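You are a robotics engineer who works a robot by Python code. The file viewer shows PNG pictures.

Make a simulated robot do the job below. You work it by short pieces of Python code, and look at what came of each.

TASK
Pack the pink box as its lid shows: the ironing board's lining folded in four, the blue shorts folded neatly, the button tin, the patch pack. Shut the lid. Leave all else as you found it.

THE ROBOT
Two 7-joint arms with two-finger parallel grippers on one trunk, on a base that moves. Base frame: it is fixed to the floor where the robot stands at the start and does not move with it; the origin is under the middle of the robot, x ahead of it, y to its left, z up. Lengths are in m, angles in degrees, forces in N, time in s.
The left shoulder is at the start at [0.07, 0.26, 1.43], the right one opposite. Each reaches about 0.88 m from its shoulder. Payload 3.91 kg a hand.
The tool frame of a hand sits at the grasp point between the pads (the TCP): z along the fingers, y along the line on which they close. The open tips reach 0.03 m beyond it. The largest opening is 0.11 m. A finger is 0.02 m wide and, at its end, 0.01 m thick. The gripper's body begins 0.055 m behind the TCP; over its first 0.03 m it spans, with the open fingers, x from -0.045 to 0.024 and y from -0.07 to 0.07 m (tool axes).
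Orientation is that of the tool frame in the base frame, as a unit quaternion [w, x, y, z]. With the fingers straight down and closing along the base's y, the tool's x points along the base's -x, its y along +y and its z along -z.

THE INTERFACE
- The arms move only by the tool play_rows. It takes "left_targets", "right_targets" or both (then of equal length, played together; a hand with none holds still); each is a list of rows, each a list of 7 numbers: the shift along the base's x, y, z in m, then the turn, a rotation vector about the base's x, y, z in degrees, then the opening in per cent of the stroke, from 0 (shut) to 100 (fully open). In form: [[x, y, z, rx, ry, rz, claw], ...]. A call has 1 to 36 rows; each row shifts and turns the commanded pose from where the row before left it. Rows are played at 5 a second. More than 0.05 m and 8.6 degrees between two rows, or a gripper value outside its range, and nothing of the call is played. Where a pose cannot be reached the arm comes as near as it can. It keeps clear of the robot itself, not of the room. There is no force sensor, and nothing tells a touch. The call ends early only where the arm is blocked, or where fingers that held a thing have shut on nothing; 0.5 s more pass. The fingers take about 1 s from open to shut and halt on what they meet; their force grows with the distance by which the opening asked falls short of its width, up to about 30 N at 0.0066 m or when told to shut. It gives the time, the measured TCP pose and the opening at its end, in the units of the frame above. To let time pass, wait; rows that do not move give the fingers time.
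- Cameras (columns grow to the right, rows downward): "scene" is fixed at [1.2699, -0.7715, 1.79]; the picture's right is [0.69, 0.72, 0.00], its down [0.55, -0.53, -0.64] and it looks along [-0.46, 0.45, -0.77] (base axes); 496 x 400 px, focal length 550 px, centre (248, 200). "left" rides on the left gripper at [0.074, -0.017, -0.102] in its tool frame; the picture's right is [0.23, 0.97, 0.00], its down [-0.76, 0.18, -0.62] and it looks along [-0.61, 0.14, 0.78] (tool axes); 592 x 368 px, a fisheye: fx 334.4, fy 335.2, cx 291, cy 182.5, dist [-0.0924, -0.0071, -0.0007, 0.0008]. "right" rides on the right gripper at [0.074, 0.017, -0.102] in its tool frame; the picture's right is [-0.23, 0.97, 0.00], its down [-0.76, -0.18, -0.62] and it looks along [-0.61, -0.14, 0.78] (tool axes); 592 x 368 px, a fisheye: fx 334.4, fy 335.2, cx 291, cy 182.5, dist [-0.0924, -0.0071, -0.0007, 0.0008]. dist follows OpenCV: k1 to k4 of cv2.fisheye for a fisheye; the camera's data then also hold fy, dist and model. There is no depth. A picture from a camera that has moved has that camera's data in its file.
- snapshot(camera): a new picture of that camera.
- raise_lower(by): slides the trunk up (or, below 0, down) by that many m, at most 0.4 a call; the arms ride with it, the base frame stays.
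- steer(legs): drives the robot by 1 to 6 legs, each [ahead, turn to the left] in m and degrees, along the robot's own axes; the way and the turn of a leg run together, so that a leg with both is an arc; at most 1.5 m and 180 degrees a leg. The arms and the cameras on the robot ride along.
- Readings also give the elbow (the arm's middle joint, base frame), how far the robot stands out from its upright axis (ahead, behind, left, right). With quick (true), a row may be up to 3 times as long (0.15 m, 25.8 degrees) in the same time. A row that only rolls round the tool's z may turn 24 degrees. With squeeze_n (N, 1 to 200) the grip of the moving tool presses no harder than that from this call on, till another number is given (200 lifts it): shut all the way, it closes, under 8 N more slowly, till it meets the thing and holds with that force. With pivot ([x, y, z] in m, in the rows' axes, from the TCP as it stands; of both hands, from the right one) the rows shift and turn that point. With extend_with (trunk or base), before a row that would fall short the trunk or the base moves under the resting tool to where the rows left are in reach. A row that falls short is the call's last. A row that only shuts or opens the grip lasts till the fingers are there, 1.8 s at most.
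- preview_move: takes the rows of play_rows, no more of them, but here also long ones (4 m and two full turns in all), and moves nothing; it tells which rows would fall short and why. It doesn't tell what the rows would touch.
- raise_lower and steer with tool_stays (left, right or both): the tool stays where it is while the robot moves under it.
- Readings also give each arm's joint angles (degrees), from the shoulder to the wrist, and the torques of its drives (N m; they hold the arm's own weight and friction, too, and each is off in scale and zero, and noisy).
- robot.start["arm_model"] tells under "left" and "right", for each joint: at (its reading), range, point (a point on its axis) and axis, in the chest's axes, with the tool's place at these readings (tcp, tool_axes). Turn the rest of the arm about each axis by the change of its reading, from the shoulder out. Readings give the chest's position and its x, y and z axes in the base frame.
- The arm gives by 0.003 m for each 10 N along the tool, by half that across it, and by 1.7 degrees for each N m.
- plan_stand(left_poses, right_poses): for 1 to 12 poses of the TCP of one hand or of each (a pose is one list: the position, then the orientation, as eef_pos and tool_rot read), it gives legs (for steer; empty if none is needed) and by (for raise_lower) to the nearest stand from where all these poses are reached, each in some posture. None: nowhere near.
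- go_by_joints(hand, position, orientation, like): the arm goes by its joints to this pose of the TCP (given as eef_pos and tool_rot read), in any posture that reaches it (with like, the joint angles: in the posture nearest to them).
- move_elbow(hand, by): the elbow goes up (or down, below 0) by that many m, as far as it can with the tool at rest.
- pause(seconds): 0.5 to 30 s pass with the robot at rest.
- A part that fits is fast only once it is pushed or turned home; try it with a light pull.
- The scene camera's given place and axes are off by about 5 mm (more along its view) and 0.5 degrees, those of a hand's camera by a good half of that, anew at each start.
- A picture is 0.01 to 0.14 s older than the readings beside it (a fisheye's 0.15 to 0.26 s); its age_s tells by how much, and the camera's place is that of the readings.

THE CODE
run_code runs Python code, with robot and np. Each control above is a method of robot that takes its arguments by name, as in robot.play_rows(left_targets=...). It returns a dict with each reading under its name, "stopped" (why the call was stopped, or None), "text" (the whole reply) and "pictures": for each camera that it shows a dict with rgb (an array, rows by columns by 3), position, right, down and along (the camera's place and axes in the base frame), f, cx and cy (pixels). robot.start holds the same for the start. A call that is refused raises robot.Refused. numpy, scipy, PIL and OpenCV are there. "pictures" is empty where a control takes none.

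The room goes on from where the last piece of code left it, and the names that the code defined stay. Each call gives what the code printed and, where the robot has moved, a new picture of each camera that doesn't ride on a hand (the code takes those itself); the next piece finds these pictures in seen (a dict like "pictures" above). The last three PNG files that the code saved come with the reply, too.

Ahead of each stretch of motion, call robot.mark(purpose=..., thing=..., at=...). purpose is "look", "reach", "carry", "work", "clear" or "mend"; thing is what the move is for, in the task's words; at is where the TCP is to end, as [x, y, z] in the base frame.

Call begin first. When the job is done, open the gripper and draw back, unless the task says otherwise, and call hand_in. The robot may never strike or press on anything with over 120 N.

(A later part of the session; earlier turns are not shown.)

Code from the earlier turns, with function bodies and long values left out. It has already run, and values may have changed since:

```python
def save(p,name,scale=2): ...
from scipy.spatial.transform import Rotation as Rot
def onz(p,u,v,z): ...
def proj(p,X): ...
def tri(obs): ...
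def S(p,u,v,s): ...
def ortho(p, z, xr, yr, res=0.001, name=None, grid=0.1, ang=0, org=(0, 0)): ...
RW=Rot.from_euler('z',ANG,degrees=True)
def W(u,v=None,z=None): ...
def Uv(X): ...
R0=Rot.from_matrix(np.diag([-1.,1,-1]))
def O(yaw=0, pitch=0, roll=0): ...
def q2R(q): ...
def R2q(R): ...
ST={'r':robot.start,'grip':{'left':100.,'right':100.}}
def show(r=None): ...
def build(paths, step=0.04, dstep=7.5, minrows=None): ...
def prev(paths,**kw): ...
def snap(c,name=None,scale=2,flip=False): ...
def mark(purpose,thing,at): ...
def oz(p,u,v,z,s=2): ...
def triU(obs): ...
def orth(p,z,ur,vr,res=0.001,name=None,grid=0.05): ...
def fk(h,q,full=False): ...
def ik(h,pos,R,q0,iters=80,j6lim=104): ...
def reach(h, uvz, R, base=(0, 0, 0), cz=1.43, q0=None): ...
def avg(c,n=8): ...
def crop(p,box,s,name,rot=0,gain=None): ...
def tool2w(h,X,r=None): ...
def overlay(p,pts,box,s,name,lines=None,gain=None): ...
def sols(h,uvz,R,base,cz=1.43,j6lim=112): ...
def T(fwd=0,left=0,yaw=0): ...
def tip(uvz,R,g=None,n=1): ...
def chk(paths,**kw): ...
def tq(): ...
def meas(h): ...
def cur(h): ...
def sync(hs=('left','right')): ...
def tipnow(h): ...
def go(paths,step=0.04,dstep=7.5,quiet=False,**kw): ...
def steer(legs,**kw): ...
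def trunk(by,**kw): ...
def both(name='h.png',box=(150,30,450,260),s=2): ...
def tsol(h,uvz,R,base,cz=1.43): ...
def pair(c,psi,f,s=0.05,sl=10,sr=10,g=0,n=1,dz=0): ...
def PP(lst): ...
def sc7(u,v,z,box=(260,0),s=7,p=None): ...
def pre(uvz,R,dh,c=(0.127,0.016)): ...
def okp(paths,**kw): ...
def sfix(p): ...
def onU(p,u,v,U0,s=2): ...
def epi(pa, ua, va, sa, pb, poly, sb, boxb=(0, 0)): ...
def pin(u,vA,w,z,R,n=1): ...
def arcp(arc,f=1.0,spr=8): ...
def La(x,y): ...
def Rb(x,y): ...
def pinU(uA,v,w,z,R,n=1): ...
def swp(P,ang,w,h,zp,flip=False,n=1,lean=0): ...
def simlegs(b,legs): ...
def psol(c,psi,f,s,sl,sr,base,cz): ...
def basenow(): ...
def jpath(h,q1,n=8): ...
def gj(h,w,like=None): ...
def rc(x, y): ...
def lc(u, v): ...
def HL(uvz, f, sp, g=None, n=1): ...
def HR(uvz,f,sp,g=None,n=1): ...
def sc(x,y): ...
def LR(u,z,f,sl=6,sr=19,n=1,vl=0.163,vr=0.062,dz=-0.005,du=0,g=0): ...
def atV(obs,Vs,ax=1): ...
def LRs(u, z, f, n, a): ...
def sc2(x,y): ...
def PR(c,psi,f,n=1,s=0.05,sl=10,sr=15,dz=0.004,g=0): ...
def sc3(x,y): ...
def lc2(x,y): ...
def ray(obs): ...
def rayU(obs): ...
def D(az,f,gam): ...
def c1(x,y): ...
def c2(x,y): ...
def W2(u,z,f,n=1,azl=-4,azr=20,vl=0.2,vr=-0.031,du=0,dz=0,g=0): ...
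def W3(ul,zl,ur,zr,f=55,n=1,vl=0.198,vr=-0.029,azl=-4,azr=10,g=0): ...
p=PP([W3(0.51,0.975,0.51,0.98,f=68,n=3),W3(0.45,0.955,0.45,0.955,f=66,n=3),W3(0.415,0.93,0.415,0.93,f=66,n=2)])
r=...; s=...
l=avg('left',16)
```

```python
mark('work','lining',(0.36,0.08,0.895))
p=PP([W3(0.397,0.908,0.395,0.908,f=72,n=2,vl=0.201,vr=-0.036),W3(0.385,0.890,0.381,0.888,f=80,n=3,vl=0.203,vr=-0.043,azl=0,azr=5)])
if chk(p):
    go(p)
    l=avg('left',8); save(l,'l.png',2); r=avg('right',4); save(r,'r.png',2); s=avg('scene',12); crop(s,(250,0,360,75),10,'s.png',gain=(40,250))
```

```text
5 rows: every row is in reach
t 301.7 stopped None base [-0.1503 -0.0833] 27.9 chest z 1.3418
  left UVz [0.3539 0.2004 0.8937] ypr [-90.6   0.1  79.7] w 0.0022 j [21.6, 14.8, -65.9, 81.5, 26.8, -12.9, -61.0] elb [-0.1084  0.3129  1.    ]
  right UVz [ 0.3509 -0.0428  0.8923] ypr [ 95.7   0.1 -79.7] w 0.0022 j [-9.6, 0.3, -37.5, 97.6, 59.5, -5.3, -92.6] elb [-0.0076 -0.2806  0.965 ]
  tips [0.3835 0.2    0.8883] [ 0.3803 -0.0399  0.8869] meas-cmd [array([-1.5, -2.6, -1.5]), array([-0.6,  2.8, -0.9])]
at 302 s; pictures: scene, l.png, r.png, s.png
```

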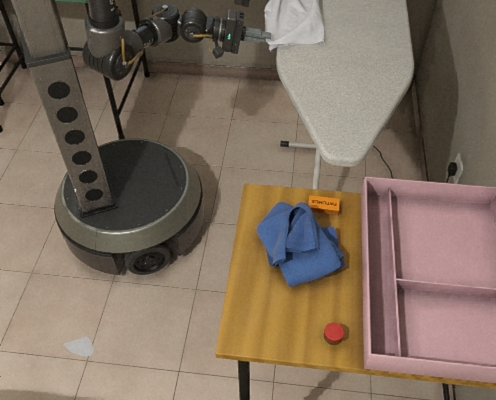

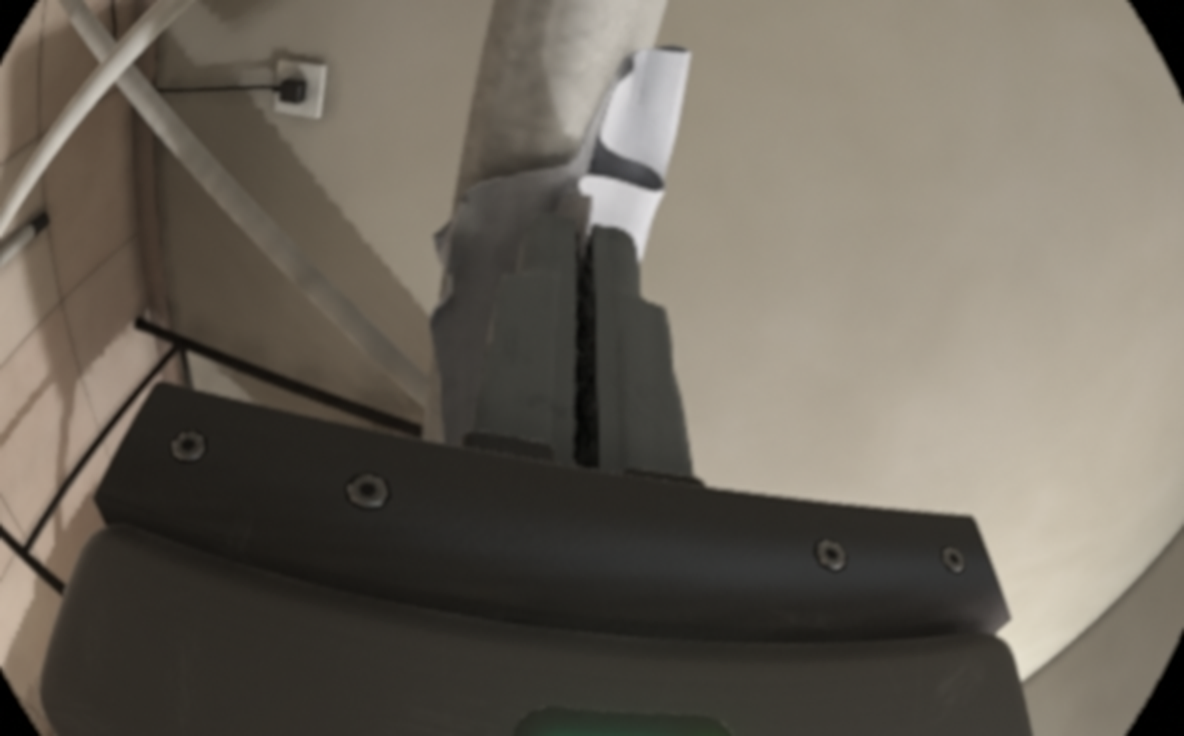

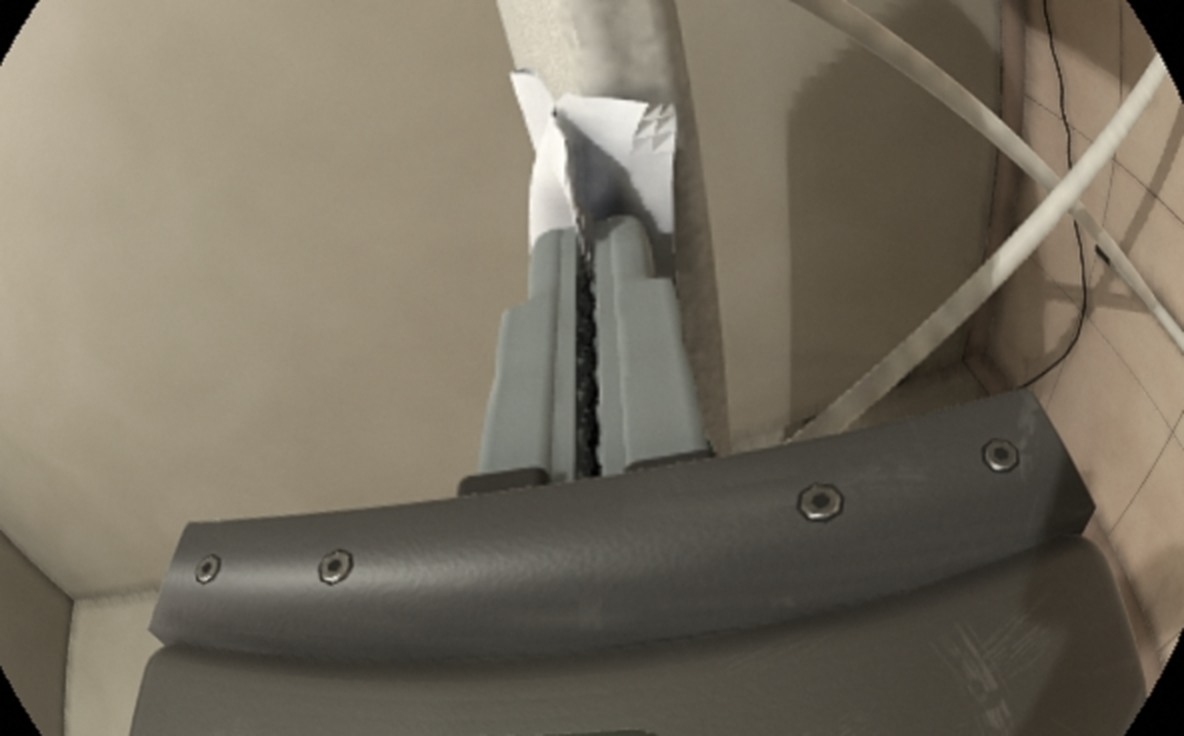

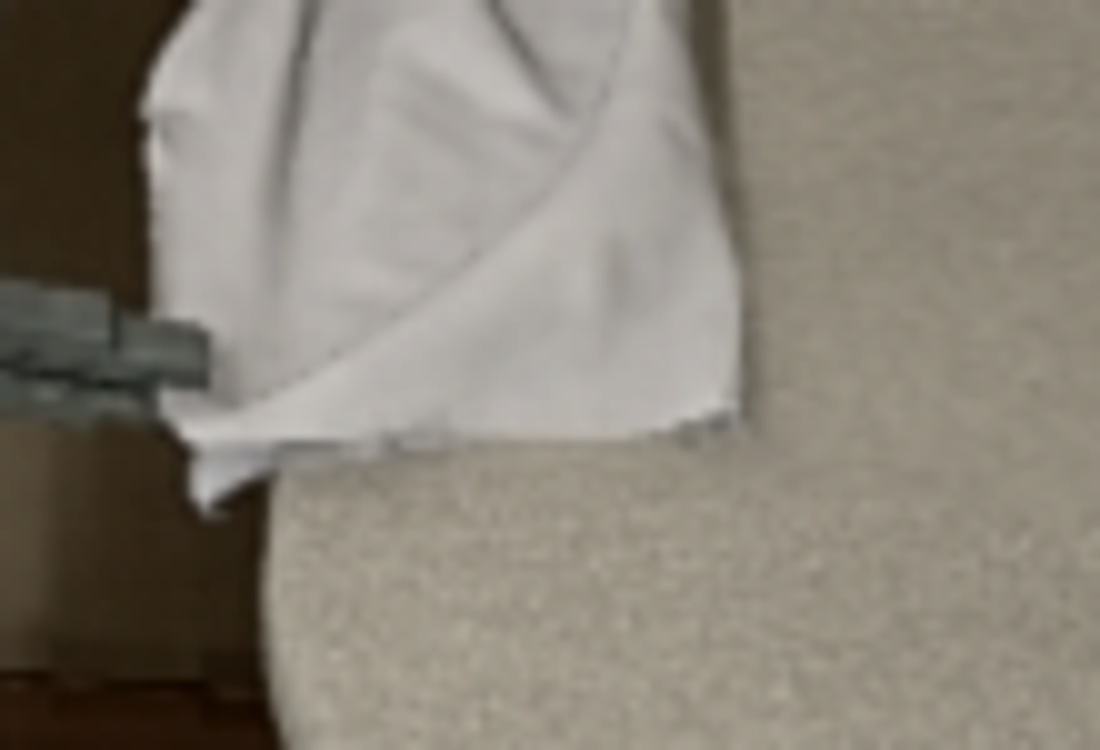

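```python
mark('clear','lining',(0.33,0.08,0.99))
p=PP([W3(0.385,0.888,0.381,0.886,f=80,n=1,vl=0.199,vr=-0.040,azl=0,azr=5),W3(0.384,0.888,0.380,0.886,f=80,n=2,vl=0.199,vr=-0.040,azl=0,azr=5,g=22),
      W3(0.345,0.89,0.345,0.888,f=80,n=3,vl=0.2,vr=-0.043,azl=0,azr=5,g=35),W3(0.335,0.92,0.335,0.92,f=68,n=2,vl=0.21,vr=-0.045,azl=0,azr=8,g=50),
      W3(0.37,0.965,0.39,0.965,f=48,n=3,vl=0.22,vr=-0.045,azl=-5,azr=15,g=70)])
if chk(p):
    go(p)
    l=avg('left',8); save(l,'l.png',2); r=avg('right',4); save(r,'r.png',2); s=avg('scene',12); crop(s,(250,0,360,75),10,'s.png',gain=(40,250))
```

```text
11 rows: right hand would fall short: row 11 (row 11: the arm would meet the robot's body; short by 0.027 m and 7.0 degrees; another posture of the arm reaches the last pose; with extend_with the robot looks for a place from which the rows are in reach)
at 302 s; pictures: scene
```

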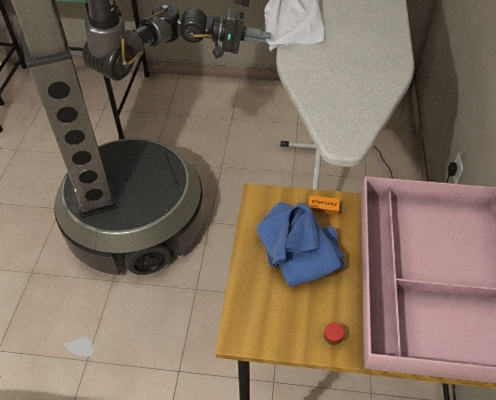

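```python
p=PP([W3(0.385,0.888,0.381,0.886,f=80,n=1,vl=0.199,vr=-0.040,azl=0,azr=5),W3(0.384,0.888,0.380,0.886,f=80,n=2,vl=0.199,vr=-0.040,azl=0,azr=5,g=22),
      W3(0.345,0.89,0.345,0.888,f=80,n=3,vl=0.2,vr=-0.043,azl=0,azr=5,g=35),W3(0.34,0.905,0.345,0.905,f=66,n=2,vl=0.21,vr=-0.045,azl=0,azr=12,g=55)])
if chk(p):
    go(p,quiet=True); trunk(0.087)
    p=PP([W3(0.41,0.975,0.43,0.975,f=38,n=4,vl=0.22,vr=-0.03,azl=-10,azr=25,g=70)])
    if chk(p): go(p)
    l=avg('left',8); save(l,'l.png',2); r=avg('right',4); save(r,'r.png',2); s=avg('scene',12); crop(s,(250,0,360,75),10,'s.png',gain=(40,250))
```

```text
9 rows: every row is in reach
t 306.5 stopped None base [-0.1503 -0.0833] 27.9 chest z 1.4289
  left UVz [0.3117 0.2111 1.0021] ypr [-89.7  -0.1  65.8] w 0.0599 j [22.3, 22.5, -65.8, 99.7, 20.2, -37.4, -59.2] elb [-0.1318  0.3569  1.1   ]
  right UVz [ 0.318  -0.0508  1.0029] ypr [102.2  -0.1 -65.5] w 0.0599 j [-13.7, 2.4, -38.9, 116.0, 60.5, -26.3, -107.0] elb [-0.0252 -0.3049  1.055 ]
5 rows: every row is in reach
t 308.1 stopped None base [-0.1504 -0.0833] 27.9 chest z 1.4289
  left UVz [0.3912 0.2233 0.9997] ypr [-100.     0.    37.8] w 0.077 j [41.9, 11.2, -50.0, 77.6, -45.0, -47.3, -28.8] elb [0.0045 0.3506 1.163 ]
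  right UVz [ 0.4121 -0.0378  0.9992] ypr [115.2   0.1 -38.3] w 0.077 j [3.9, 3.7, -20.8, 111.9, 43.1, -75.2, -110.6] elb [ 0.0903 -0.2642  1.054 ]
  tips [0.4093 0.2201 0.976 ] [ 0.4289 -0.0298  0.9756] meas-cmd [array([-0.6,  0.1,  1.1]), array([-1.2,  0.1,  0.6])]
at 308 s; pictures: scene, l.png, r.png, s.png
```

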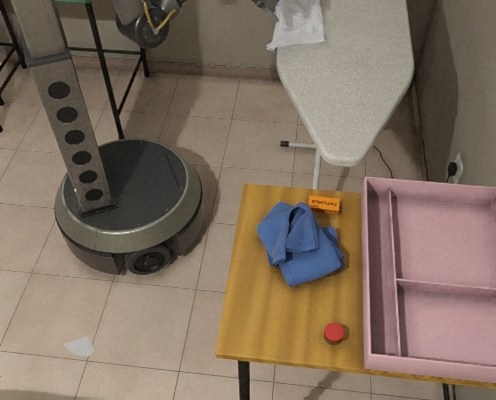

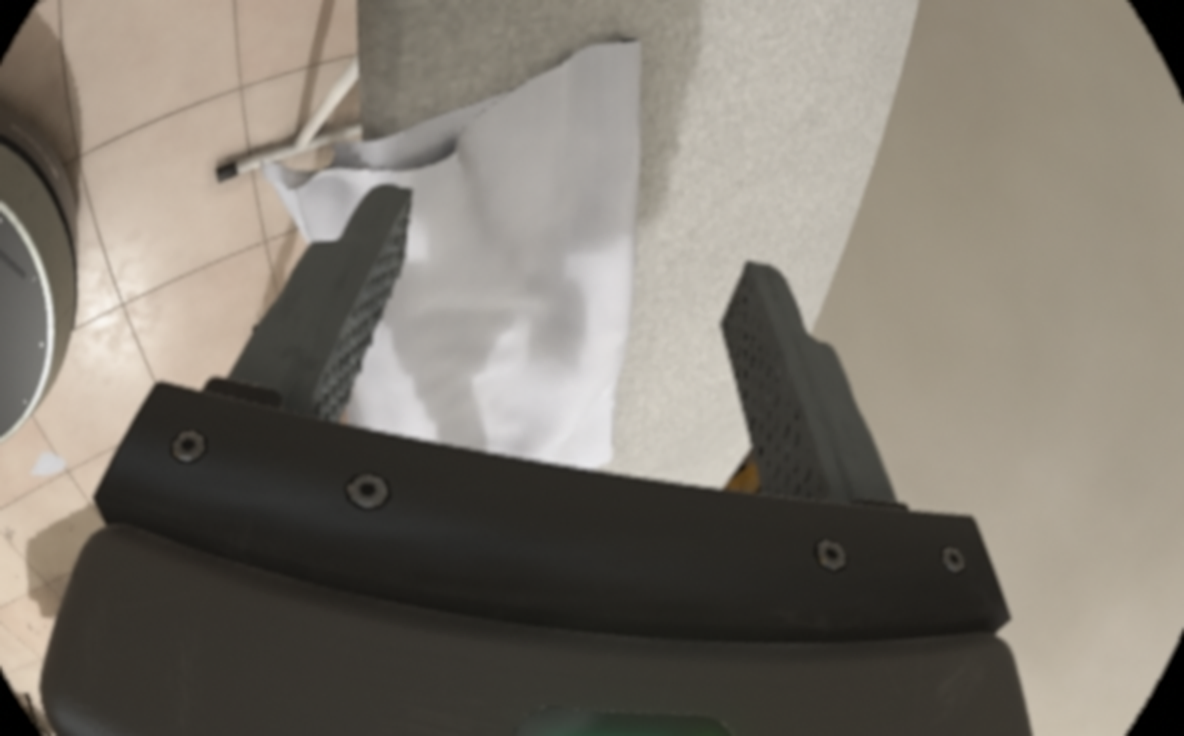

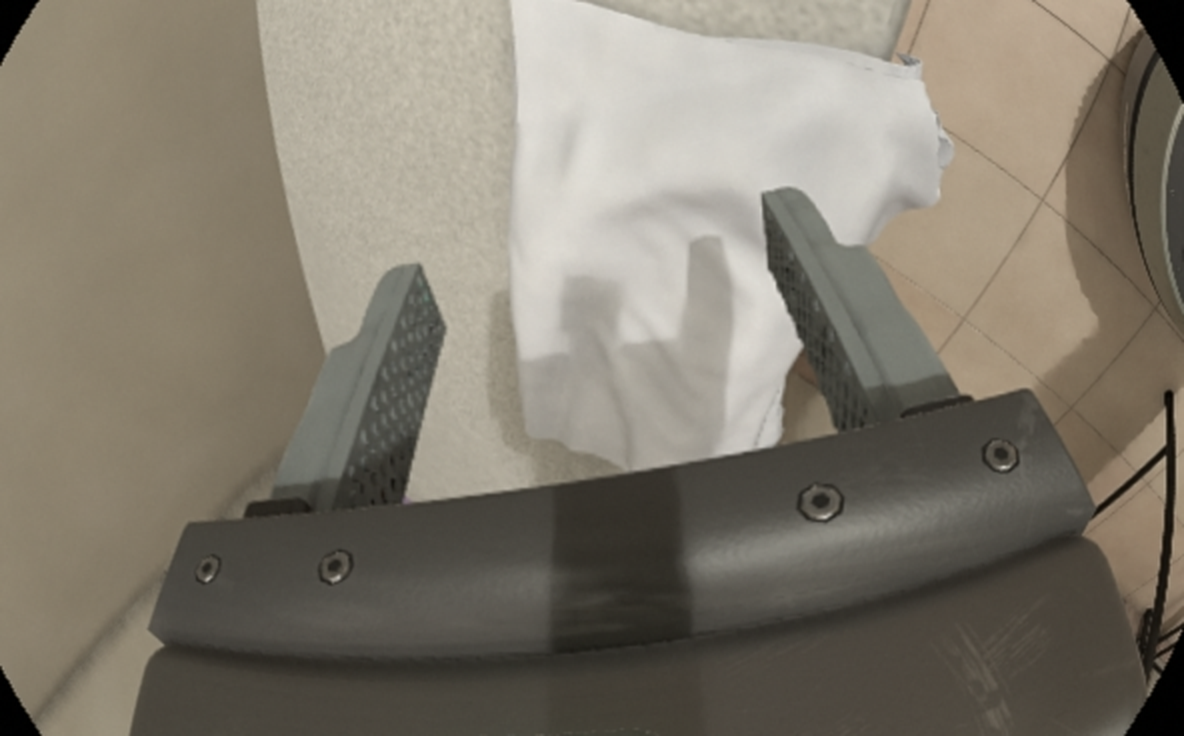

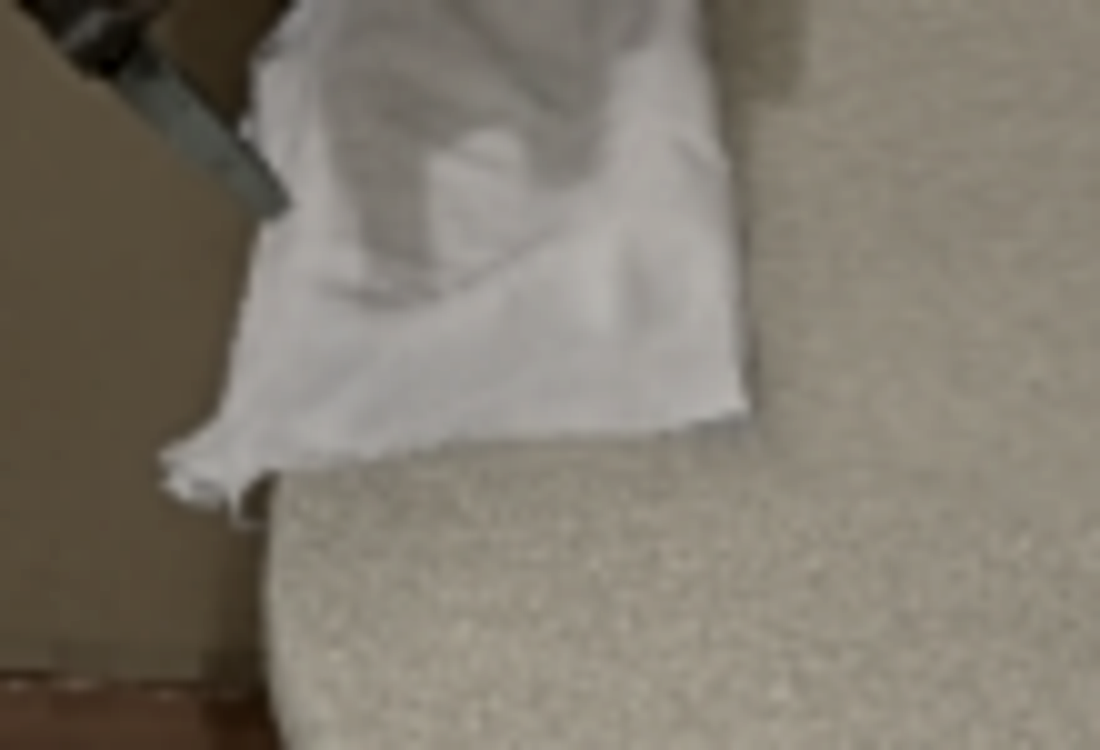

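```python
l=avg('left',4); r=avg('right',4); s=avg('scene',4)
save(l,'l.png',2); save(r,'r.png',2); save(s,'s.png',2)
```

```text
at 308 s; pictures: l.png, r.png, s.png
```

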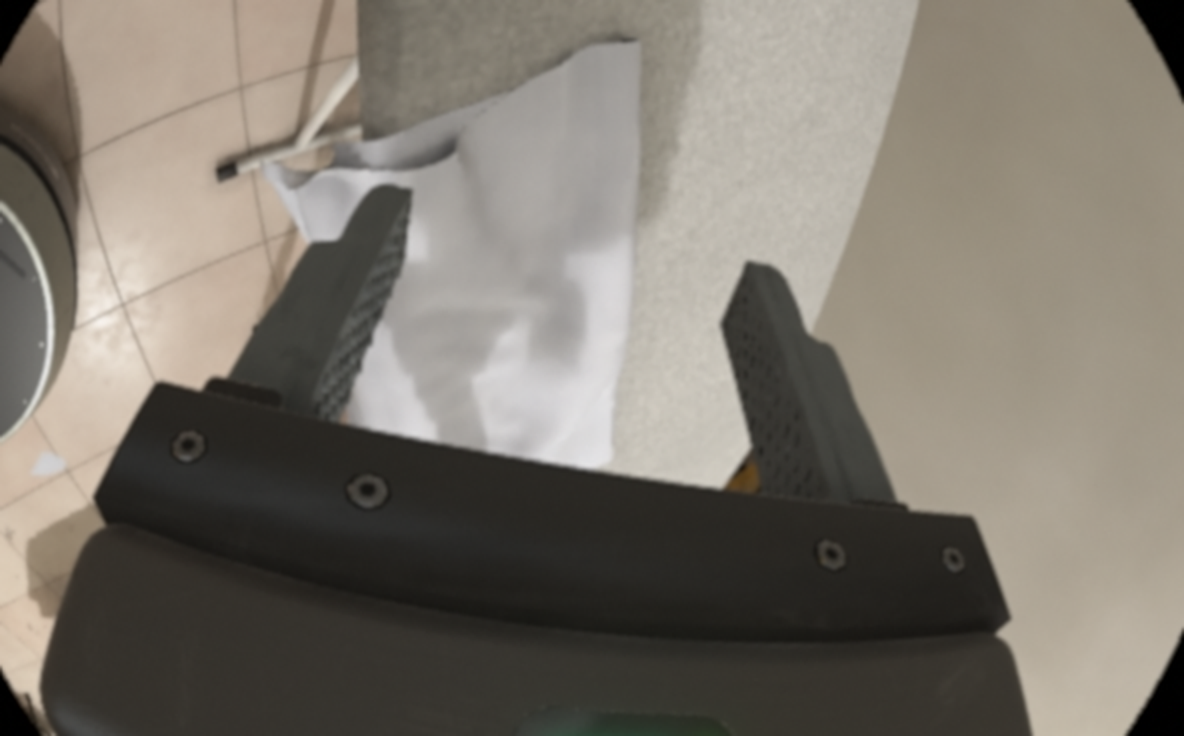

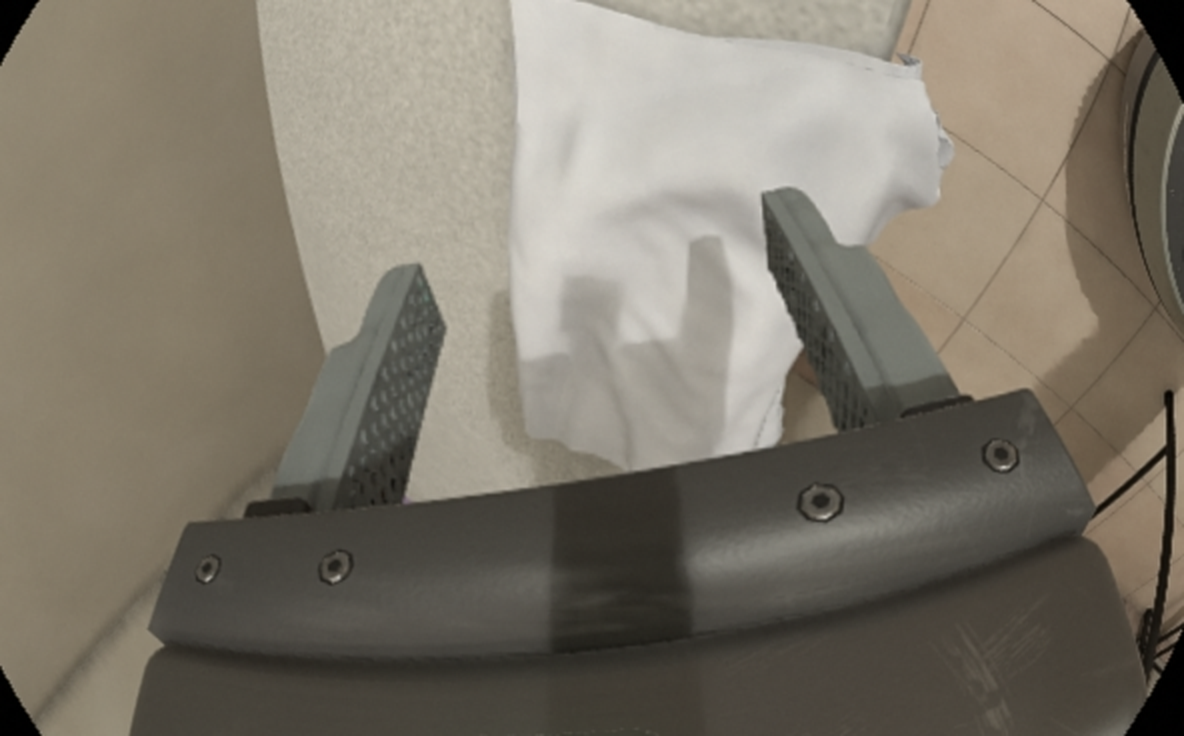

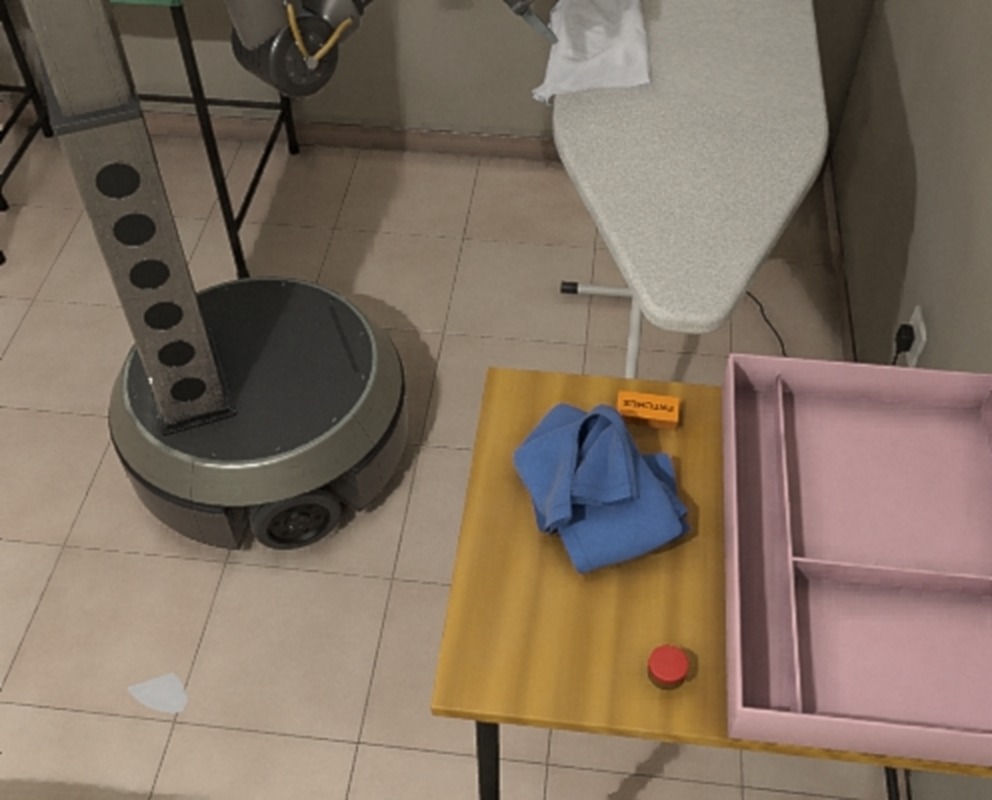

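```python
orth(l,0.883,(0.30,0.62),(-0.14,0.32),0.0005,'ol.png')
orth(r,0.883,(0.30,0.62),(-0.14,0.32),0.0005,'or.png')
sf=sfix(s)
crop(s,(250,0,360,75),10,'sc.png')
```

```text
at 308 s; pictures: ol.png, or.png, sc.png
```

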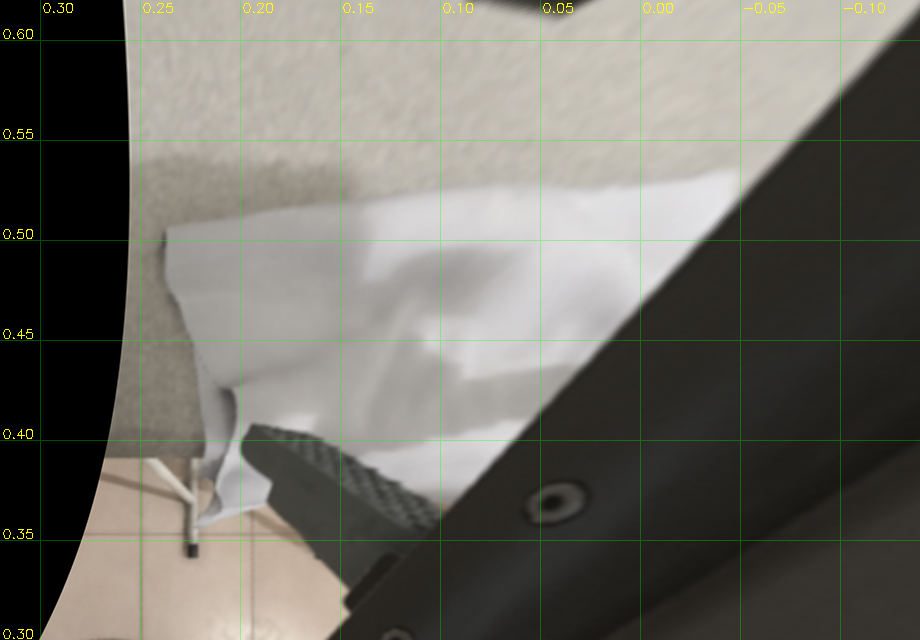

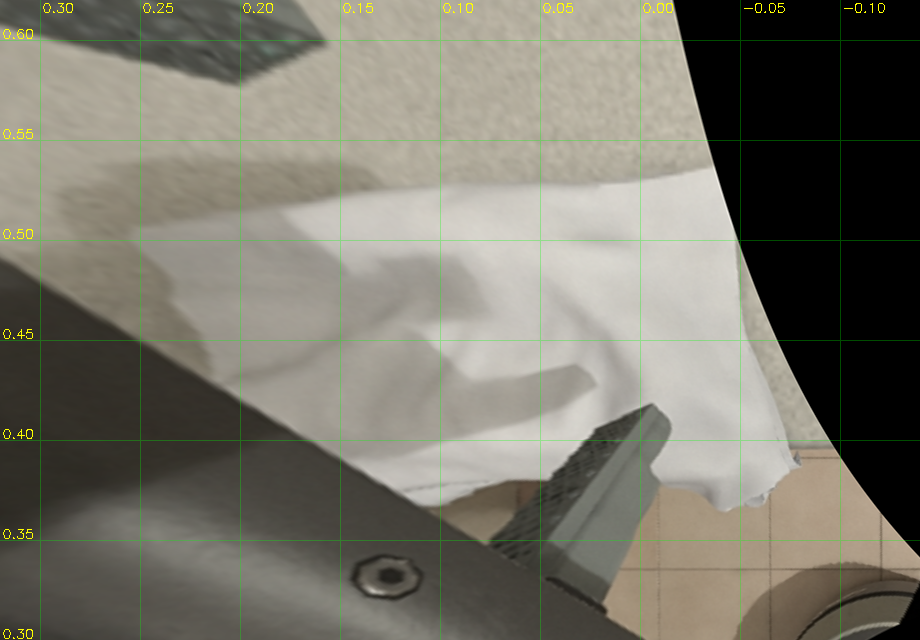

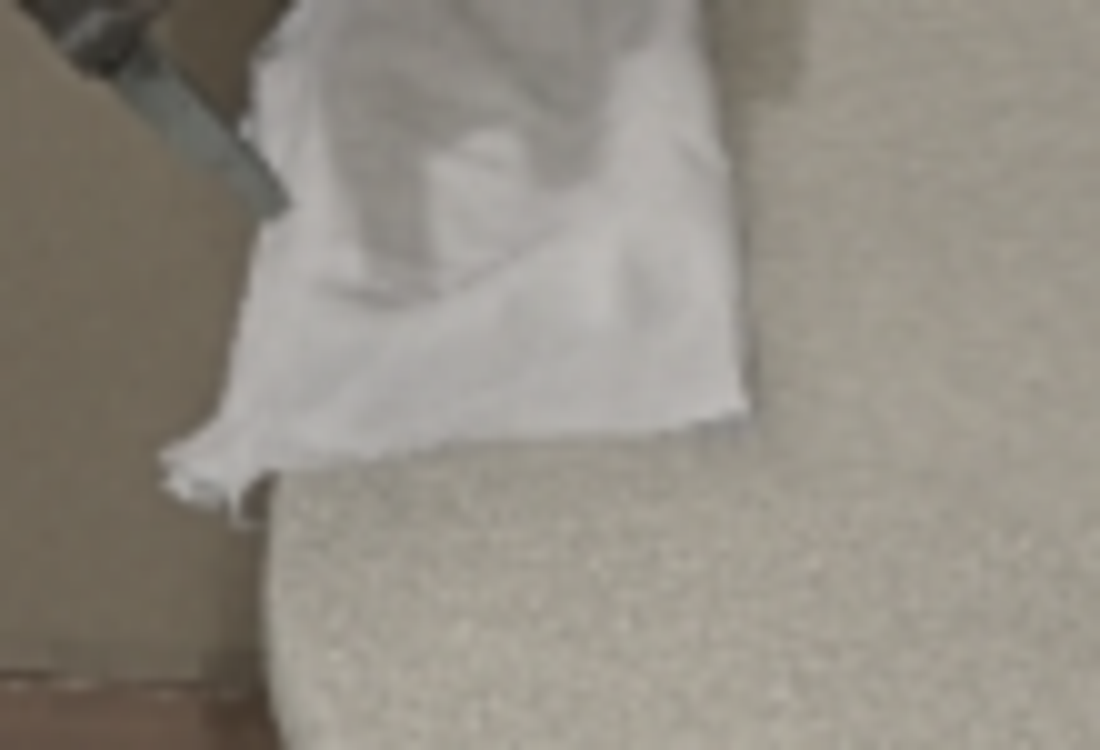

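```python
for h in('left','right'):
    print(h,[ (j['range']) for j in robot.start['arm_model'][h]['joints']] if 'joints' in robot.start['arm_model'][h] else robot.start['arm_model'][h])
show()
def RF(lean,f=0): # right hand closing along V, camera on -U side, leaning right by lean, fingers tilted forward by f
    return RW*Rot.from_euler('x',lean,degrees=True)*Rot.from_euler('y',-f,degrees=True)*R0
print(Uv(RF(55,20).apply([0,0,1])))
for base in[(-0.150,-0.083,28),(-0.07,-0.04,28),(-0.09,0.03,28),(-0.05,0.0,35)]:
  for cz in(1.34,):
    print(base,cz)
    for nm,h,w in[('L0','left',tip((0.385,0.205,0.875),D(0,85,90))),('Lm','left',tip((0.385,0.06,1.0),D(0,85,0))),('L1','left',tip((0.385,-0.06,0.89),D(0,85,-90))),
                  ('R0','right',tip((0.497,0.235,0.8805),RF(0,20))),('Rm','right',tip((0.51,0.08,1.0),RF(25,20))),('R1','right',tip((0.527,-0.04,0.89),RF(55,20)))]:
        so=sols(h,w[0],w[1],base,cz); print('  ',nm,[x[0] for x in so[::3]])
```

```text
left {'at': [35.01, -13.21, -20.84, 71.63, 5.25, -108.77, 19.49], 'range': [[-66.0, 170.0], [-23.0, 147.0], [-147.0, 147.0], [2.0, 144.0], [-84.0, 84.0], [-115.0, 115.0], [-172.0, 172.0]], 'point': [[0.0698, 0.188, 0.0001], [0.0698, 0.2603, 0.0001], [0.1332, 0.2344, -0.0904], [0.3034, 0.1631, -0.2829], [0.512, 0.0667, -0.2378], [0.5812, 0.0422, -0.2128], [0.5812, 0.0422, -0.2678]], 'axis': [[0.0, -1.0, 0.0001], [0.819, 0.0001, 0.5739], [-0.5587, 0.2287, 0.7972], [-0.4139, -0.9098, -0.0291], [-0.3037, 0.1079, 0.9466], [-0.3337, -0.9427, 0.0004], [-0.0004, 0.0006, 1.0]], 'slides': [False, False, False, False, False, False, False], 'tcp': [0.5813, 0.0421, -0.4028], 'tool_axes': [[-1.0, 0.0001, -0.0004], [0.0001, 1.0, -0.0006], [0.0004, -0.0006, -1.0]]}
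right {'at': [20.4, 3.99, 10.76, 81.55, -0.34, -102.32, -11.13], 'range': [[-66.0, 170.0], [-23.0, 147.0], [-147.0, 147.0], [2.0, 144.0], [-84.0, 84.0], [-115.0, 115.0], [-172.0, 172.0]], 'point': [[0.0698, -0.1876, 0.0001], [0.0698, -0.26, 0.0001], [0.1092, -0.2679, -0.106], [0.2298, -0.2921, -0.3427], [0.4585, -0.3386, -0.3234], [0.5328, -0.3532, -0.3068], [0.5328, -0.3532, -0.3618]], 'axis': [[0.0, -1.0, 0.0001], [-0.9372, 0.0, -0.3487], [0.3479, -0.0698, -0.9349], [-0.1988, -0.98, -0.0009], [0.2095, -0.0416, -0.9769], [-0.1932, -0.9812, 0.0004], [0.0001, -0.0004, -1.0]], 'slides': [False, False, False, False, False, False, False], 'tcp': [0.5328, -0.3533, -0.4968], 'tool_axes': [[-1.0, 0.0002, -0.0001], [0.0002, 1.0, -0.0004], [0.0001, -0.0004, -1.0]]}
t 308.1 stopped None base [-0.1504 -0.0833] 27.9 chest z 1.4289
  left UVz [0.3912 0.2233 0.9997] ypr [-100.     0.    37.8] w 0.077 j [41.9, 11.2, -50.0, 77.6, -45.0, -47.3, -28.8] elb [0.0045 0.3506 1.163 ]
  right UVz [ 0.4121 -0.0378  0.9992] ypr [115.2   0.1 -38.3] w 0.077 j [3.9, 3.7, -20.8, 111.9, 43.1, -75.2, -110.6] elb [ 0.0903 -0.2642  1.054 ]
[ 0.342   0.7698 -0.539 ]
(-0.15, -0.083, 28) 1.34
   L0 [[5, -23, 17, 72, -37, -6, 60], [5, -23, 17, 72, -37, -6, 60]]
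   Lm [[5, -8, -48, 95, 22, -18, -7], [17, 0, -67, 94, 38, -23, 5]]
   L1 [[1, -23, -47, 61, 23, 10, -99], [14, -18, -77, 55, 47, -2, -73], [43, -23, -145, 48, 63, -58, -18]]
   R0 [[62, -21, -30, 10, 0, -63, 62], [62, -21, -30, 10, 0, -63, 62], [62, -21, -30, 10, 0, -63, 62]]
   Rm [[30, -9, -2, 96, 14, -96, 23], [30, -10, 0, 96, 11, -96, 25], [33, -6, -12, 93, 48, -98, 1]]
   R1 [[16, 15, 18, 81, -67, -30, 92], [49, -23, 80, 87, 35, -95, -62], [49, -21, 76, 85, 49, -96, -73]]
(-0.07, -0.04, 28) 1.34
   L0 [[-9, -6, -17, 89, -11, 1, 81], [-10, -23, 10, 87, -38, -5, 63]]
   Lm [[-3, -4, -59, 105, 33, -17, -14], [-21, -23, -30, 106, -1, -14, -30]]
   L1 [[1, -16, -77, 66, 49, 3, -85], [-15, -23, -46, 71, 18, 15, -111], [31, -23, -141, 52, 82, -51, -44]]
   R0 [[39, -11, -44, 62, 23, -91, 48], [39, -12, -45, 60, 37, -90, 35], [39, -10, -42, 63, 12, -91, 57]]
   Rm [[19, -7, -6, 115, 11, -104, 29], [18, -8, -5, 116, 9, -104, 30], [18, -9, -2, 116, 5, -104, 31]]
   R1 [[32, -23, 60, 101, 61, -112, -75], [32, -22, 60, 100, 62, -112, -75], [62, -23, 126, 103, -43, -109, -26]]
(-0.09, 0.03, 28) 1.34
   L0 [[-8, -9, -29, 84, 1, 3, 79], [-8, -9, -28, 84, 0, 3, 78], [-12, -23, -5, 83, -23, 1, 61]]
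   Lm [[11, -9, -82, 92, 56, -20, -5], [26, -9, -102, 89, 74, -32, 5]]
   L1 []
   R0 [[33, -1, -41, 76, 21, -96, 45], [34, -2, -42, 76, 24, -96, 43], [36, -4, -47, 71, 51, -95, 21]]
   Rm [[18, -10, 9, 119, 11, -108, 15], [19, 3, -9, 118, 40, -110, 7], [19, -13, 14, 119, 2, -108, 17]]
   R1 [[-4, 37, 7, 97, -54, -9, 109]]
(-0.05, 0.0, 35) 1.34
   L0 [[-12, -14, -16, 86, -19, 0, 70], [-12, -15, -15, 86, -20, 0, 70], [-14, -23, -1, 85, -33, -3, 61]]
   Lm [[-3, -8, -69, 100, 36, -15, -14]]
   L1 [[-1, -22, -85, 56, 51, 5, -83], [8, -23, -105, 51, 64, -10, -67], [-10, -23, -68, 61, 34, 14, -99]]
   R0 [[29, 2, -36, 86, -2, -101, 70], [30, 4, -43, 85, 18, -101, 56], [32, 4, -48, 84, 31, -102, 47]]
   Rm [[11, 2, -3, 129, 24, -110, 22], [12, -11, 12, 129, 3, -110, 24], [12, -9, 10, 129, 6, -110, 24]]
   R1 [[-18, 33, 17, 109, -50, -13, 111]]
at 308 s; pictures: none, as the robot has not moved
```

```python
def virt(w,base,cz):
    b=basenow(); cz0=ST['r']['chest_pos'][2] if 'chest_pos' in ST['r'] else None
    return b,cz0
print(ST['r'].keys())
```

```text
dict_keys(['stopped', 'text', 'time', 'left_eef_pos', 'left_tool_rot', 'left_width', 'left_joint angles', 'left_joint torques', 'left_elbow', 'right_eef_pos', 'right_tool_rot', 'right_width', 'right_joint angles', 'right_joint torques', 'right_elbow', "left joints allow a turn about the tool's z of", "right joints allow a turn about the tool's z of", 'trunk travel left (down, up)', 'robot x, y, heading', 'stands out', 'chest position', 'chest axes', 'pictures'])
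at 308 s; pictures: none, as the robot has not moved
```

```python
def virt(w,base,cz):
    if w[0] is None: return w
    b,c0=basenow(); dR=Rot.from_euler('z',b[2]-base[2],degrees=True)
    p=dR.apply(np.array(w[0])-[base[0],base[1],0])+[b[0],b[1],c0-cz]
    return (p,dR*w[1],*w[2:])
def vchk(paths,base,cz):
    ok,t=okp({h:[virt(w,base,cz) for w in v] for h,v in paths.items()})
    print(base,cz,'OK' if ok else t[:420]); return ok
def fold2(A0,A1,B0,B1,az0,az1,ths=(30,60,90,120,150,180),lean1=55,fR=15,n=3,hs=(0.80,0.88)):
    A0,A1,B0,B1=map(np.array,(A0,A1,B0,B1)); L=[];R_=[]
    for th in ths:
        t=np.radians(th); x=(1-np.cos(t))/2
        k=1-(1-hs[0])*np.sin(2*t)**2-(1-hs[1])*np.sin(t)**2*np.cos(2*t)**2*(abs(th-90)<45)
        out=[]
        for P0,P1 in((A0,A1),(B0,B1)):
            c=(P0+P1)/2; rad=np.linalg.norm((P1-P0)[:2])/2
            out.append(c+(P0-c)*np.cos(t)*k+np.array([0,0,rad*k*np.sin(t)]))
        L.append(tip(out[0],D(az0+(az1-az0)*x,86,90-th),0,n))
        R_.append(tip(out[1],RF(lean1*max(0,(th-45)/135),fR),0,n))
    return L,R_
A0=(0.385,0.205,0.885);A1=(0.392,-0.06,0.895);B0=(0.497,0.24,0.8805);B1=(0.525,-0.035,0.895)
for base,cz in[((-0.07,-0.04,28),1.43),((-0.07,-0.04,28),1.36),((-0.06,-0.05,18),1.43),((-0.06,-0.05,18),1.36),((-0.06,-0.05,18),1.30)]:
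    L,R_=fold2(A0,A1,B0,B1,20,-10)
    L=[tip((0.33,0.19,0.95),D(10,70,0),50),tip((0.33,0.185,0.88),D(20,86,90),50),tip(A0,D(20,86,90),50)]+L
    R_=[tip((0.47,0.1,0.98),RF(0,25),50),tip((0.497,0.24,0.93),RF(0,15),50),tip(B0,RF(0,15),50)]+R_
    vchk({'left':L,'right':R_},base,cz)
for w in L: print(np.round(w[0]+0.03*Uv(w[1].apply([0,0,1])),3))
```

```text
(-0.07, -0.04, 28) 1.43 left hand would fall short: row 18, 19, 20, 21 (row 18: the arm would meet the robot's body; short by 0.005 m and 3.0 degrees; the last pose is in reach with the trunk moved by -0.35 m; with extend_with the robot looks for a place from which the rows are in reach)
(-0.07, -0.04, 28) 1.36 left hand would fall short: row 20, 21 (row 20: the arm would meet the robot's body; short by 0.011 m and 5.0 degrees; the last pose is in reach with the trunk moved by -0.3 m; with extend_with the robot looks for a place from which the rows are in reach)
right hand would fall short: row 15, 16, 17, 18, 19, 20, 21 (row 15: the arm would meet the robot's body; short by 0.008 m and 2.0 degrees; another posture of the a
(-0.06, -0.05, 18) 1.43 left hand would fall short: row 21 (row 21: the arm would meet the robot's body; short by 0.014 m and 7.0 degrees; the last pose is in reach with the trunk moved by -0.05 m; with extend_with the robot looks for a place from which the rows are in reach)
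right hand would fall short: row 2, 3, 4, 5, 6, 12, 13, 14, 15, 16 (row 2: the arm would meet the robot's body; short by 0.054 m and 4.0 degrees; another posture of th
(-0.06, -0.05, 18) 1.36 right hand would fall short: row 2, 3, 4, 5, 6, 7, 8, 13, 15, 16, 17, 18, 19, 20, 21 (row 2: the arm would meet the robot's body; short by 0.058 m and 4.0 degrees; another posture of the arm reaches the last pose; with extend_with the robot looks for a place from which the rows are in reach)
(-0.06, -0.05, 18) 1.3 right hand would fall short: row 1, 2, 3, 4, 5, 6, 7, 14, 16, 17, 18, 19, 20, 21 (row 1: joint 6 at its end (1 is at the shoulder); short by 0.043 m and 18.0 degrees; another posture of the arm reaches the last pose; with extend_with the robot looks for a place from which the rows are in reach)
[0.33 0.19 0.95]
[0.33  0.185 0.88 ]
[0.385 0.205 0.885]
[0.386 0.17  0.943]
[0.387 0.127 0.983]
[0.388 0.073 1.007]
[0.39  0.018 0.987]
[ 0.391 -0.025  0.95 ]
[ 0.392 -0.06   0.895]
at 308 s; pictures: scene
```

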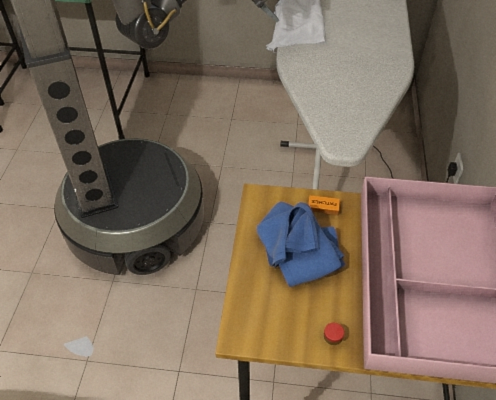

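```python
import itertools,time,re
t0=time.time(); good=[]
def mk(az0,az1,fR,lean1=55):
    L,R_=fold2(A0,A1,B0,B1,az0,az1,fR=fR,lean1=lean1)
    L=[tip((0.34,0.2,0.95),D(5,60,0),50),tip((0.33,0.185,0.88),D(az0,86,90),50),tip(A0,D(az0,86,90),50)]+L
    R_=[tip((0.48,0.1,0.95),RF(10,fR+10),50),tip((0.497,0.24,0.92),RF(0,fR),50),tip(B0,RF(0,fR),50)]+R_
    return L,R_
for base in[(-0.15,-0.083,28),(-0.11,-0.062,28),(-0.07,-0.04,28),(-0.11,-0.062,22),(-0.11,-0.01,20),(-0.10,0.04,10),(-0.10,0.06,0)]:
    for cz in(1.43,1.34):
        res=[]
        for (az0,az1) in((20,-10),(25,-22)):
            L,R_=mk(az0,az1,20); res.append(('L',az1,okp({'left':[virt(w,base,cz) for w in L]})[0]))
        for fR in(15,28):
            L,R_=mk(20,-10,fR); ok,t=okp({'right':[virt(w,base,cz) for w in R_]}); res.append(('R',fR,ok if ok else re.findall(r'row ([\d, ]+)',t)[0]))
        print(base,cz,res)
print(time.time()-t0)
```

```text
(-0.15, -0.083, 28) 1.43 [('L', -10, False), ('L', -22, False), ('R', 15, '2, 3, 4, 5 '), ('R', 28, '2, 3, 4, 5, 6, 7, 14 ')]
(-0.15, -0.083, 28) 1.34 [('L', -10, True), ('L', -22, True), ('R', 15, '3, 16, 18 '), ('R', 28, '3 ')]
(-0.11, -0.062, 28) 1.43 [('L', -10, False), ('L', -22, False), ('R', 15, '2, 3, 4, 5, 6 '), ('R', 28, '2, 3, 4, 5, 6 ')]
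(-0.11, -0.062, 28) 1.34 [('L', -10, False), ('L', -22, True), ('R', 15, '2, 3, 4, 5, 16, 17, 18, 19, 20, 21 '), ('R', 28, '2, 3, 4, 5, 6, 7, 16, 17, 18, 19, 20, 21 ')]
(-0.07, -0.04, 28) 1.43 [('L', -10, False), ('L', -22, False), ('R', 15, '2, 3, 4, 5 '), ('R', 28, '2, 3, 4, 5, 6 ')]
(-0.07, -0.04, 28) 1.34 [('L', -10, False), ('L', -22, False), ('R', 15, '2, 3, 4, 5, 15, 16, 17, 18, 19, 20, 21 '), ('R', 28, '2, 3, 4, 5, 17, 18, 19, 20, 21 ')]
(-0.11, -0.062, 22) 1.43 [('L', -10, False), ('L', -22, False), ('R', 15, '2, 3, 4, 5, 6, 7, 8, 9 '), ('R', 28, '2, 3, 4, 5, 6, 7, 8, 9 ')]
(-0.11, -0.062, 22) 1.34 [('L', -10, True), ('L', -22, True), ('R', 15, '2, 3, 4, 5, 6, 7, 8, 9, 16, 17, 18, 19, 20, 21 '), ('R', 28, '2, 3, 4, 5, 6, 7, 8, 9, 15, 16, 17, 18, 19, 20, 21 ')]
(-0.11, -0.01, 20) 1.43 [('L', -10, False), ('L', -22, False), ('R', 15, '2, 3, 4, 5, 6, 7, 8 '), ('R', 28, '2, 3, 4, 5, 6, 7, 8, 13 ')]
(-0.11, -0.01, 20) 1.34 [('L', -10, False), ('L', -22, True), ('R', 15, '2, 3, 4, 5, 6, 7, 11, 15, 16, 17, 18, 19, 20, 21 '), ('R', 28, '2, 3, 4, 5, 6, 7, 15, 16, 17, 18, 19, 20, 21 ')]
(-0.1, 0.04, 10) 1.43 [('L', -10, False), ('L', -22, False), ('R', 15, '2, 3, 4, 5, 6, 7, 8, 9, 10 '), ('R', 28, '2, 3, 4, 5, 6, 7, 8, 9, 10, 12 ')]
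(-0.1, 0.04, 10) 1.34 [('L', -10, False), ('L', -22, True), ('R', 15, '2, 3, 4, 5, 6, 7, 8, 9, 10, 11, 13, 14, 15, 16, 17, 18, 19, 20, 21 '), ('R', 28, '2, 3, 4, 5, 6, 7, 8, 9, 10, 15, 16, 17, 18, 19, 20, 21 ')]
(-0.1, 0.06, 0) 1.43 [('L', -10, False), ('L', -22, False), ('R', 15, '13, 14, 15, 16, 17 '), ('R', 28, '15, 16, 17, 21, 22, 23, 24, 25, 26, 27 ')]
(-0.1, 0.06, 0) 1.34 [('L', -10, False), ('L', -22, True), ('R', 15, '11, 12, 13, 14, 15, 16, 17, 24, 25, 26, 27, 29, 31, 34, 35, 36 '), ('R', 28, '11, 12, 13, 14, 15, 16, 17, 32, 33, 34, 35, 36 ')]
61.54473114013672
at 308 s; pictures: scene
```

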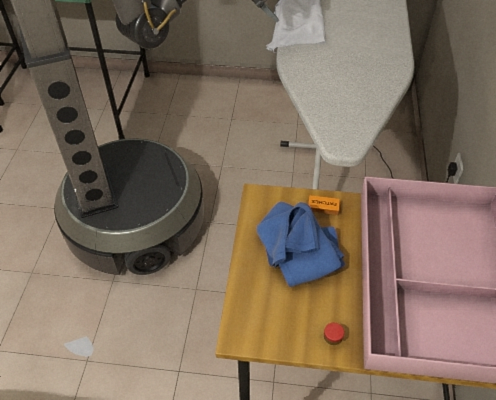

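```python
def fold2(A0,A1,B0,B1,az0,az1,ths=(30,60,90,120,150,180),lean1=55,fR=15,fR1=None,n=3,hs=(0.80,0.88),yaw0=0):
    A0,A1,B0,B1=map(np.array,(A0,A1,B0,B1)); L=[];R_=[]; fR1=fR if fR1 is None else fR1
    for th in ths:
        t=np.radians(th); x=(1-np.cos(t))/2
        k=1-(1-hs[0])*np.sin(2*t)**2-(1-hs[1])*np.sin(t)**2*np.cos(2*t)**2*(abs(th-90)<45)
        out=[]
        for P0,P1 in((A0,A1),(B0,B1)):
            c=(P0+P1)/2; rad=np.linalg.norm((P1-P0)[:2])/2
            out.append(c+(P0-c)*np.cos(t)*k+np.array([0,0,rad*k*np.sin(t)]))
        L.append(tip(out[0],D(az0+(az1-az0)*x,86,90-th),0,n))
        R_.append(tip(out[1],Rot.from_euler('z',yaw0,degrees=True)*RF(lean1*max(0,(th-45)/135),fR+(fR1-fR)*x),0,n))
    return L,R_
def mk(az0,az1,fR,fR1,yaw0=10,lean1=55):
    L,R_=fold2(A0,A1,B0,B1,az0,az1,fR=fR,fR1=fR1,lean1=lean1,yaw0=yaw0); Z=Rot.from_euler('z',yaw0,degrees=True)
    L=[tip((0.34,0.2,0.95),D(5,60,0),50),tip((0.33,0.185,0.88),D(az0,86,90),50),tip(A0,D(az0,86,90),50)]+L
    R_=[tip((0.48,0.1,0.95),Z*RF(10,fR+10),50),tip((0.497,0.24,0.92),Z*RF(0,fR+3),50),tip(B0,Z*RF(0,fR),50)]+R_
    return L,R_
for base in[(-0.15,-0.083,28),(-0.13,-0.072,28),(-0.15,-0.083,33)]:
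    for cz in(1.34,1.30,1.26):
        res=[]
        for (az0,az1) in((20,-10),):
            L,R_=mk(az0,az1,20,28); res.append(('L',az1,okp({'left':[virt(w,base,cz) for w in L]})[0]))
        for fR in(12,18,25):
            L,R_=mk(20,-10,fR,30); ok,t=okp({'right':[virt(w,base,cz) for w in R_]}); res.append(('R',fR,ok if ok else re.findall(r'row ([\d, ]+)',t)[0]))
        print(base,cz,res)
```

```text
(-0.15, -0.083, 28) 1.34 [('L', -10, True), ('R', 12, '3 '), ('R', 18, True), ('R', 25, True)]
(-0.15, -0.083, 28) 1.3 [('L', -10, False), ('R', 12, '16, 17, 19, 20, 21 '), ('R', 18, True), ('R', 25, True)]
(-0.15, -0.083, 28) 1.26 [('L', -10, False), ('R', 12, '15, 16, 17, 18, 19, 20, 21 '), ('R', 18, True), ('R', 25, '17, 18, 19, 20, 21 ')]
(-0.13, -0.072, 28) 1.34 [('L', -10, False), ('R', 12, True), ('R', 18, '2 '), ('R', 25, '2, 3 ')]
(-0.13, -0.072, 28) 1.3 [('L', -10, False), ('R', 12, True), ('R', 18, True), ('R', 25, '2, 3, 4, 17, 19, 20, 21 ')]
(-0.13, -0.072, 28) 1.26 [('L', -10, False), ('R', 12, '15, 16, 17, 18, 19, 20, 21 '), ('R', 18, '15, 16, 17, 18, 19, 20, 21 '), ('R', 25, '3, 16, 17, 18, 19, 20, 21 ')]
(-0.15, -0.083, 33) 1.34 [('L', -10, False), ('R', 12, '16, 19, 20, 21 '), ('R', 18, '17, 18, 19, 20, 21 '), ('R', 25, True)]
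(-0.15, -0.083, 33) 1.3 [('L', -10, False), ('R', 12, True), ('R', 18, '17, 18, 19, 20, 21 '), ('R', 25, '17 ')]
(-0.15, -0.083, 33) 1.26 [('L', -10, False), ('R', 12, '14, 15, 16, 17, 18, 19, 20, 21 '), ('R', 18, '15, 16, 17, 18, 19, 20, 21 '), ('R', 25, '16, 17, 18, 19, 20, 21 ')]
at 308 s; pictures: scene
```

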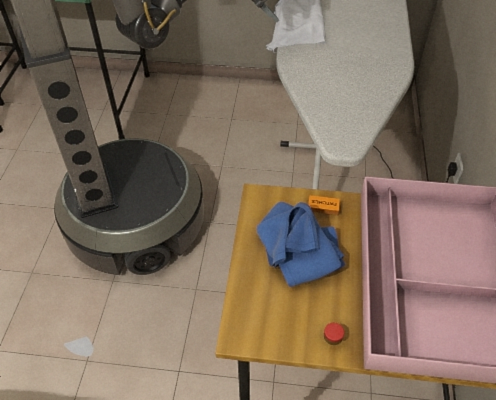

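```python
mark('reach',"ironing board's lining",(0.30,0.185,0.88))
trunk(-0.09,tool_stays='both'); show()
Z10=Rot.from_euler('z',10,degrees=True)
L,R_=mk(20,-10,18,30)
chk({'left':L,'right':R_})
p={'left':[tip((0.335,0.2,0.95),D(5,60,0),50),tip((0.315,0.183,0.885),D(20,84,90),60)],
   'right':[tip((0.47,0.08,0.96),Z10*RF(10,28),50),tip((0.495,0.235,0.935),Z10*RF(0,22),40)]}
chk(p)
```

```text
t 310.1 stopped None base [-0.1504 -0.0833] 27.9 chest z 1.3394
  left UVz [0.3921 0.2232 1.0004] ypr [-100.     0.    37.8] w 0.077 j [47.7, 9.2, -41.4, 85.0, -68.7, -53.4, -11.0] elb [0.0339 0.3548 1.103 ]
  right UVz [ 0.4128 -0.038   0.9991] ypr [115.1   0.1 -38.3] w 0.077 j [25.6, 29.3, -54.6, 123.2, 56.1, -95.8, -84.3] elb [ 0.2564 -0.3458  1.039 ]
t 310.1 stopped None base [-0.1504 -0.0833] 27.9 chest z 1.3394
  left UVz [0.3921 0.2232 1.0004] ypr [-100.     0.    37.8] w 0.077 j [47.7, 9.2, -41.4, 85.0, -68.7, -53.4, -11.0] elb [0.0339 0.3548 1.103 ]
  right UVz [ 0.4128 -0.038   0.9991] ypr [115.1   0.1 -38.3] w 0.077 j [25.6, 29.3, -54.6, 123.2, 56.1, -95.8, -84.3] elb [ 0.2564 -0.3458  1.039 ]
61 rows: every row is in reach
29 rows: every row is in reach
at 310 s; pictures: scene
```

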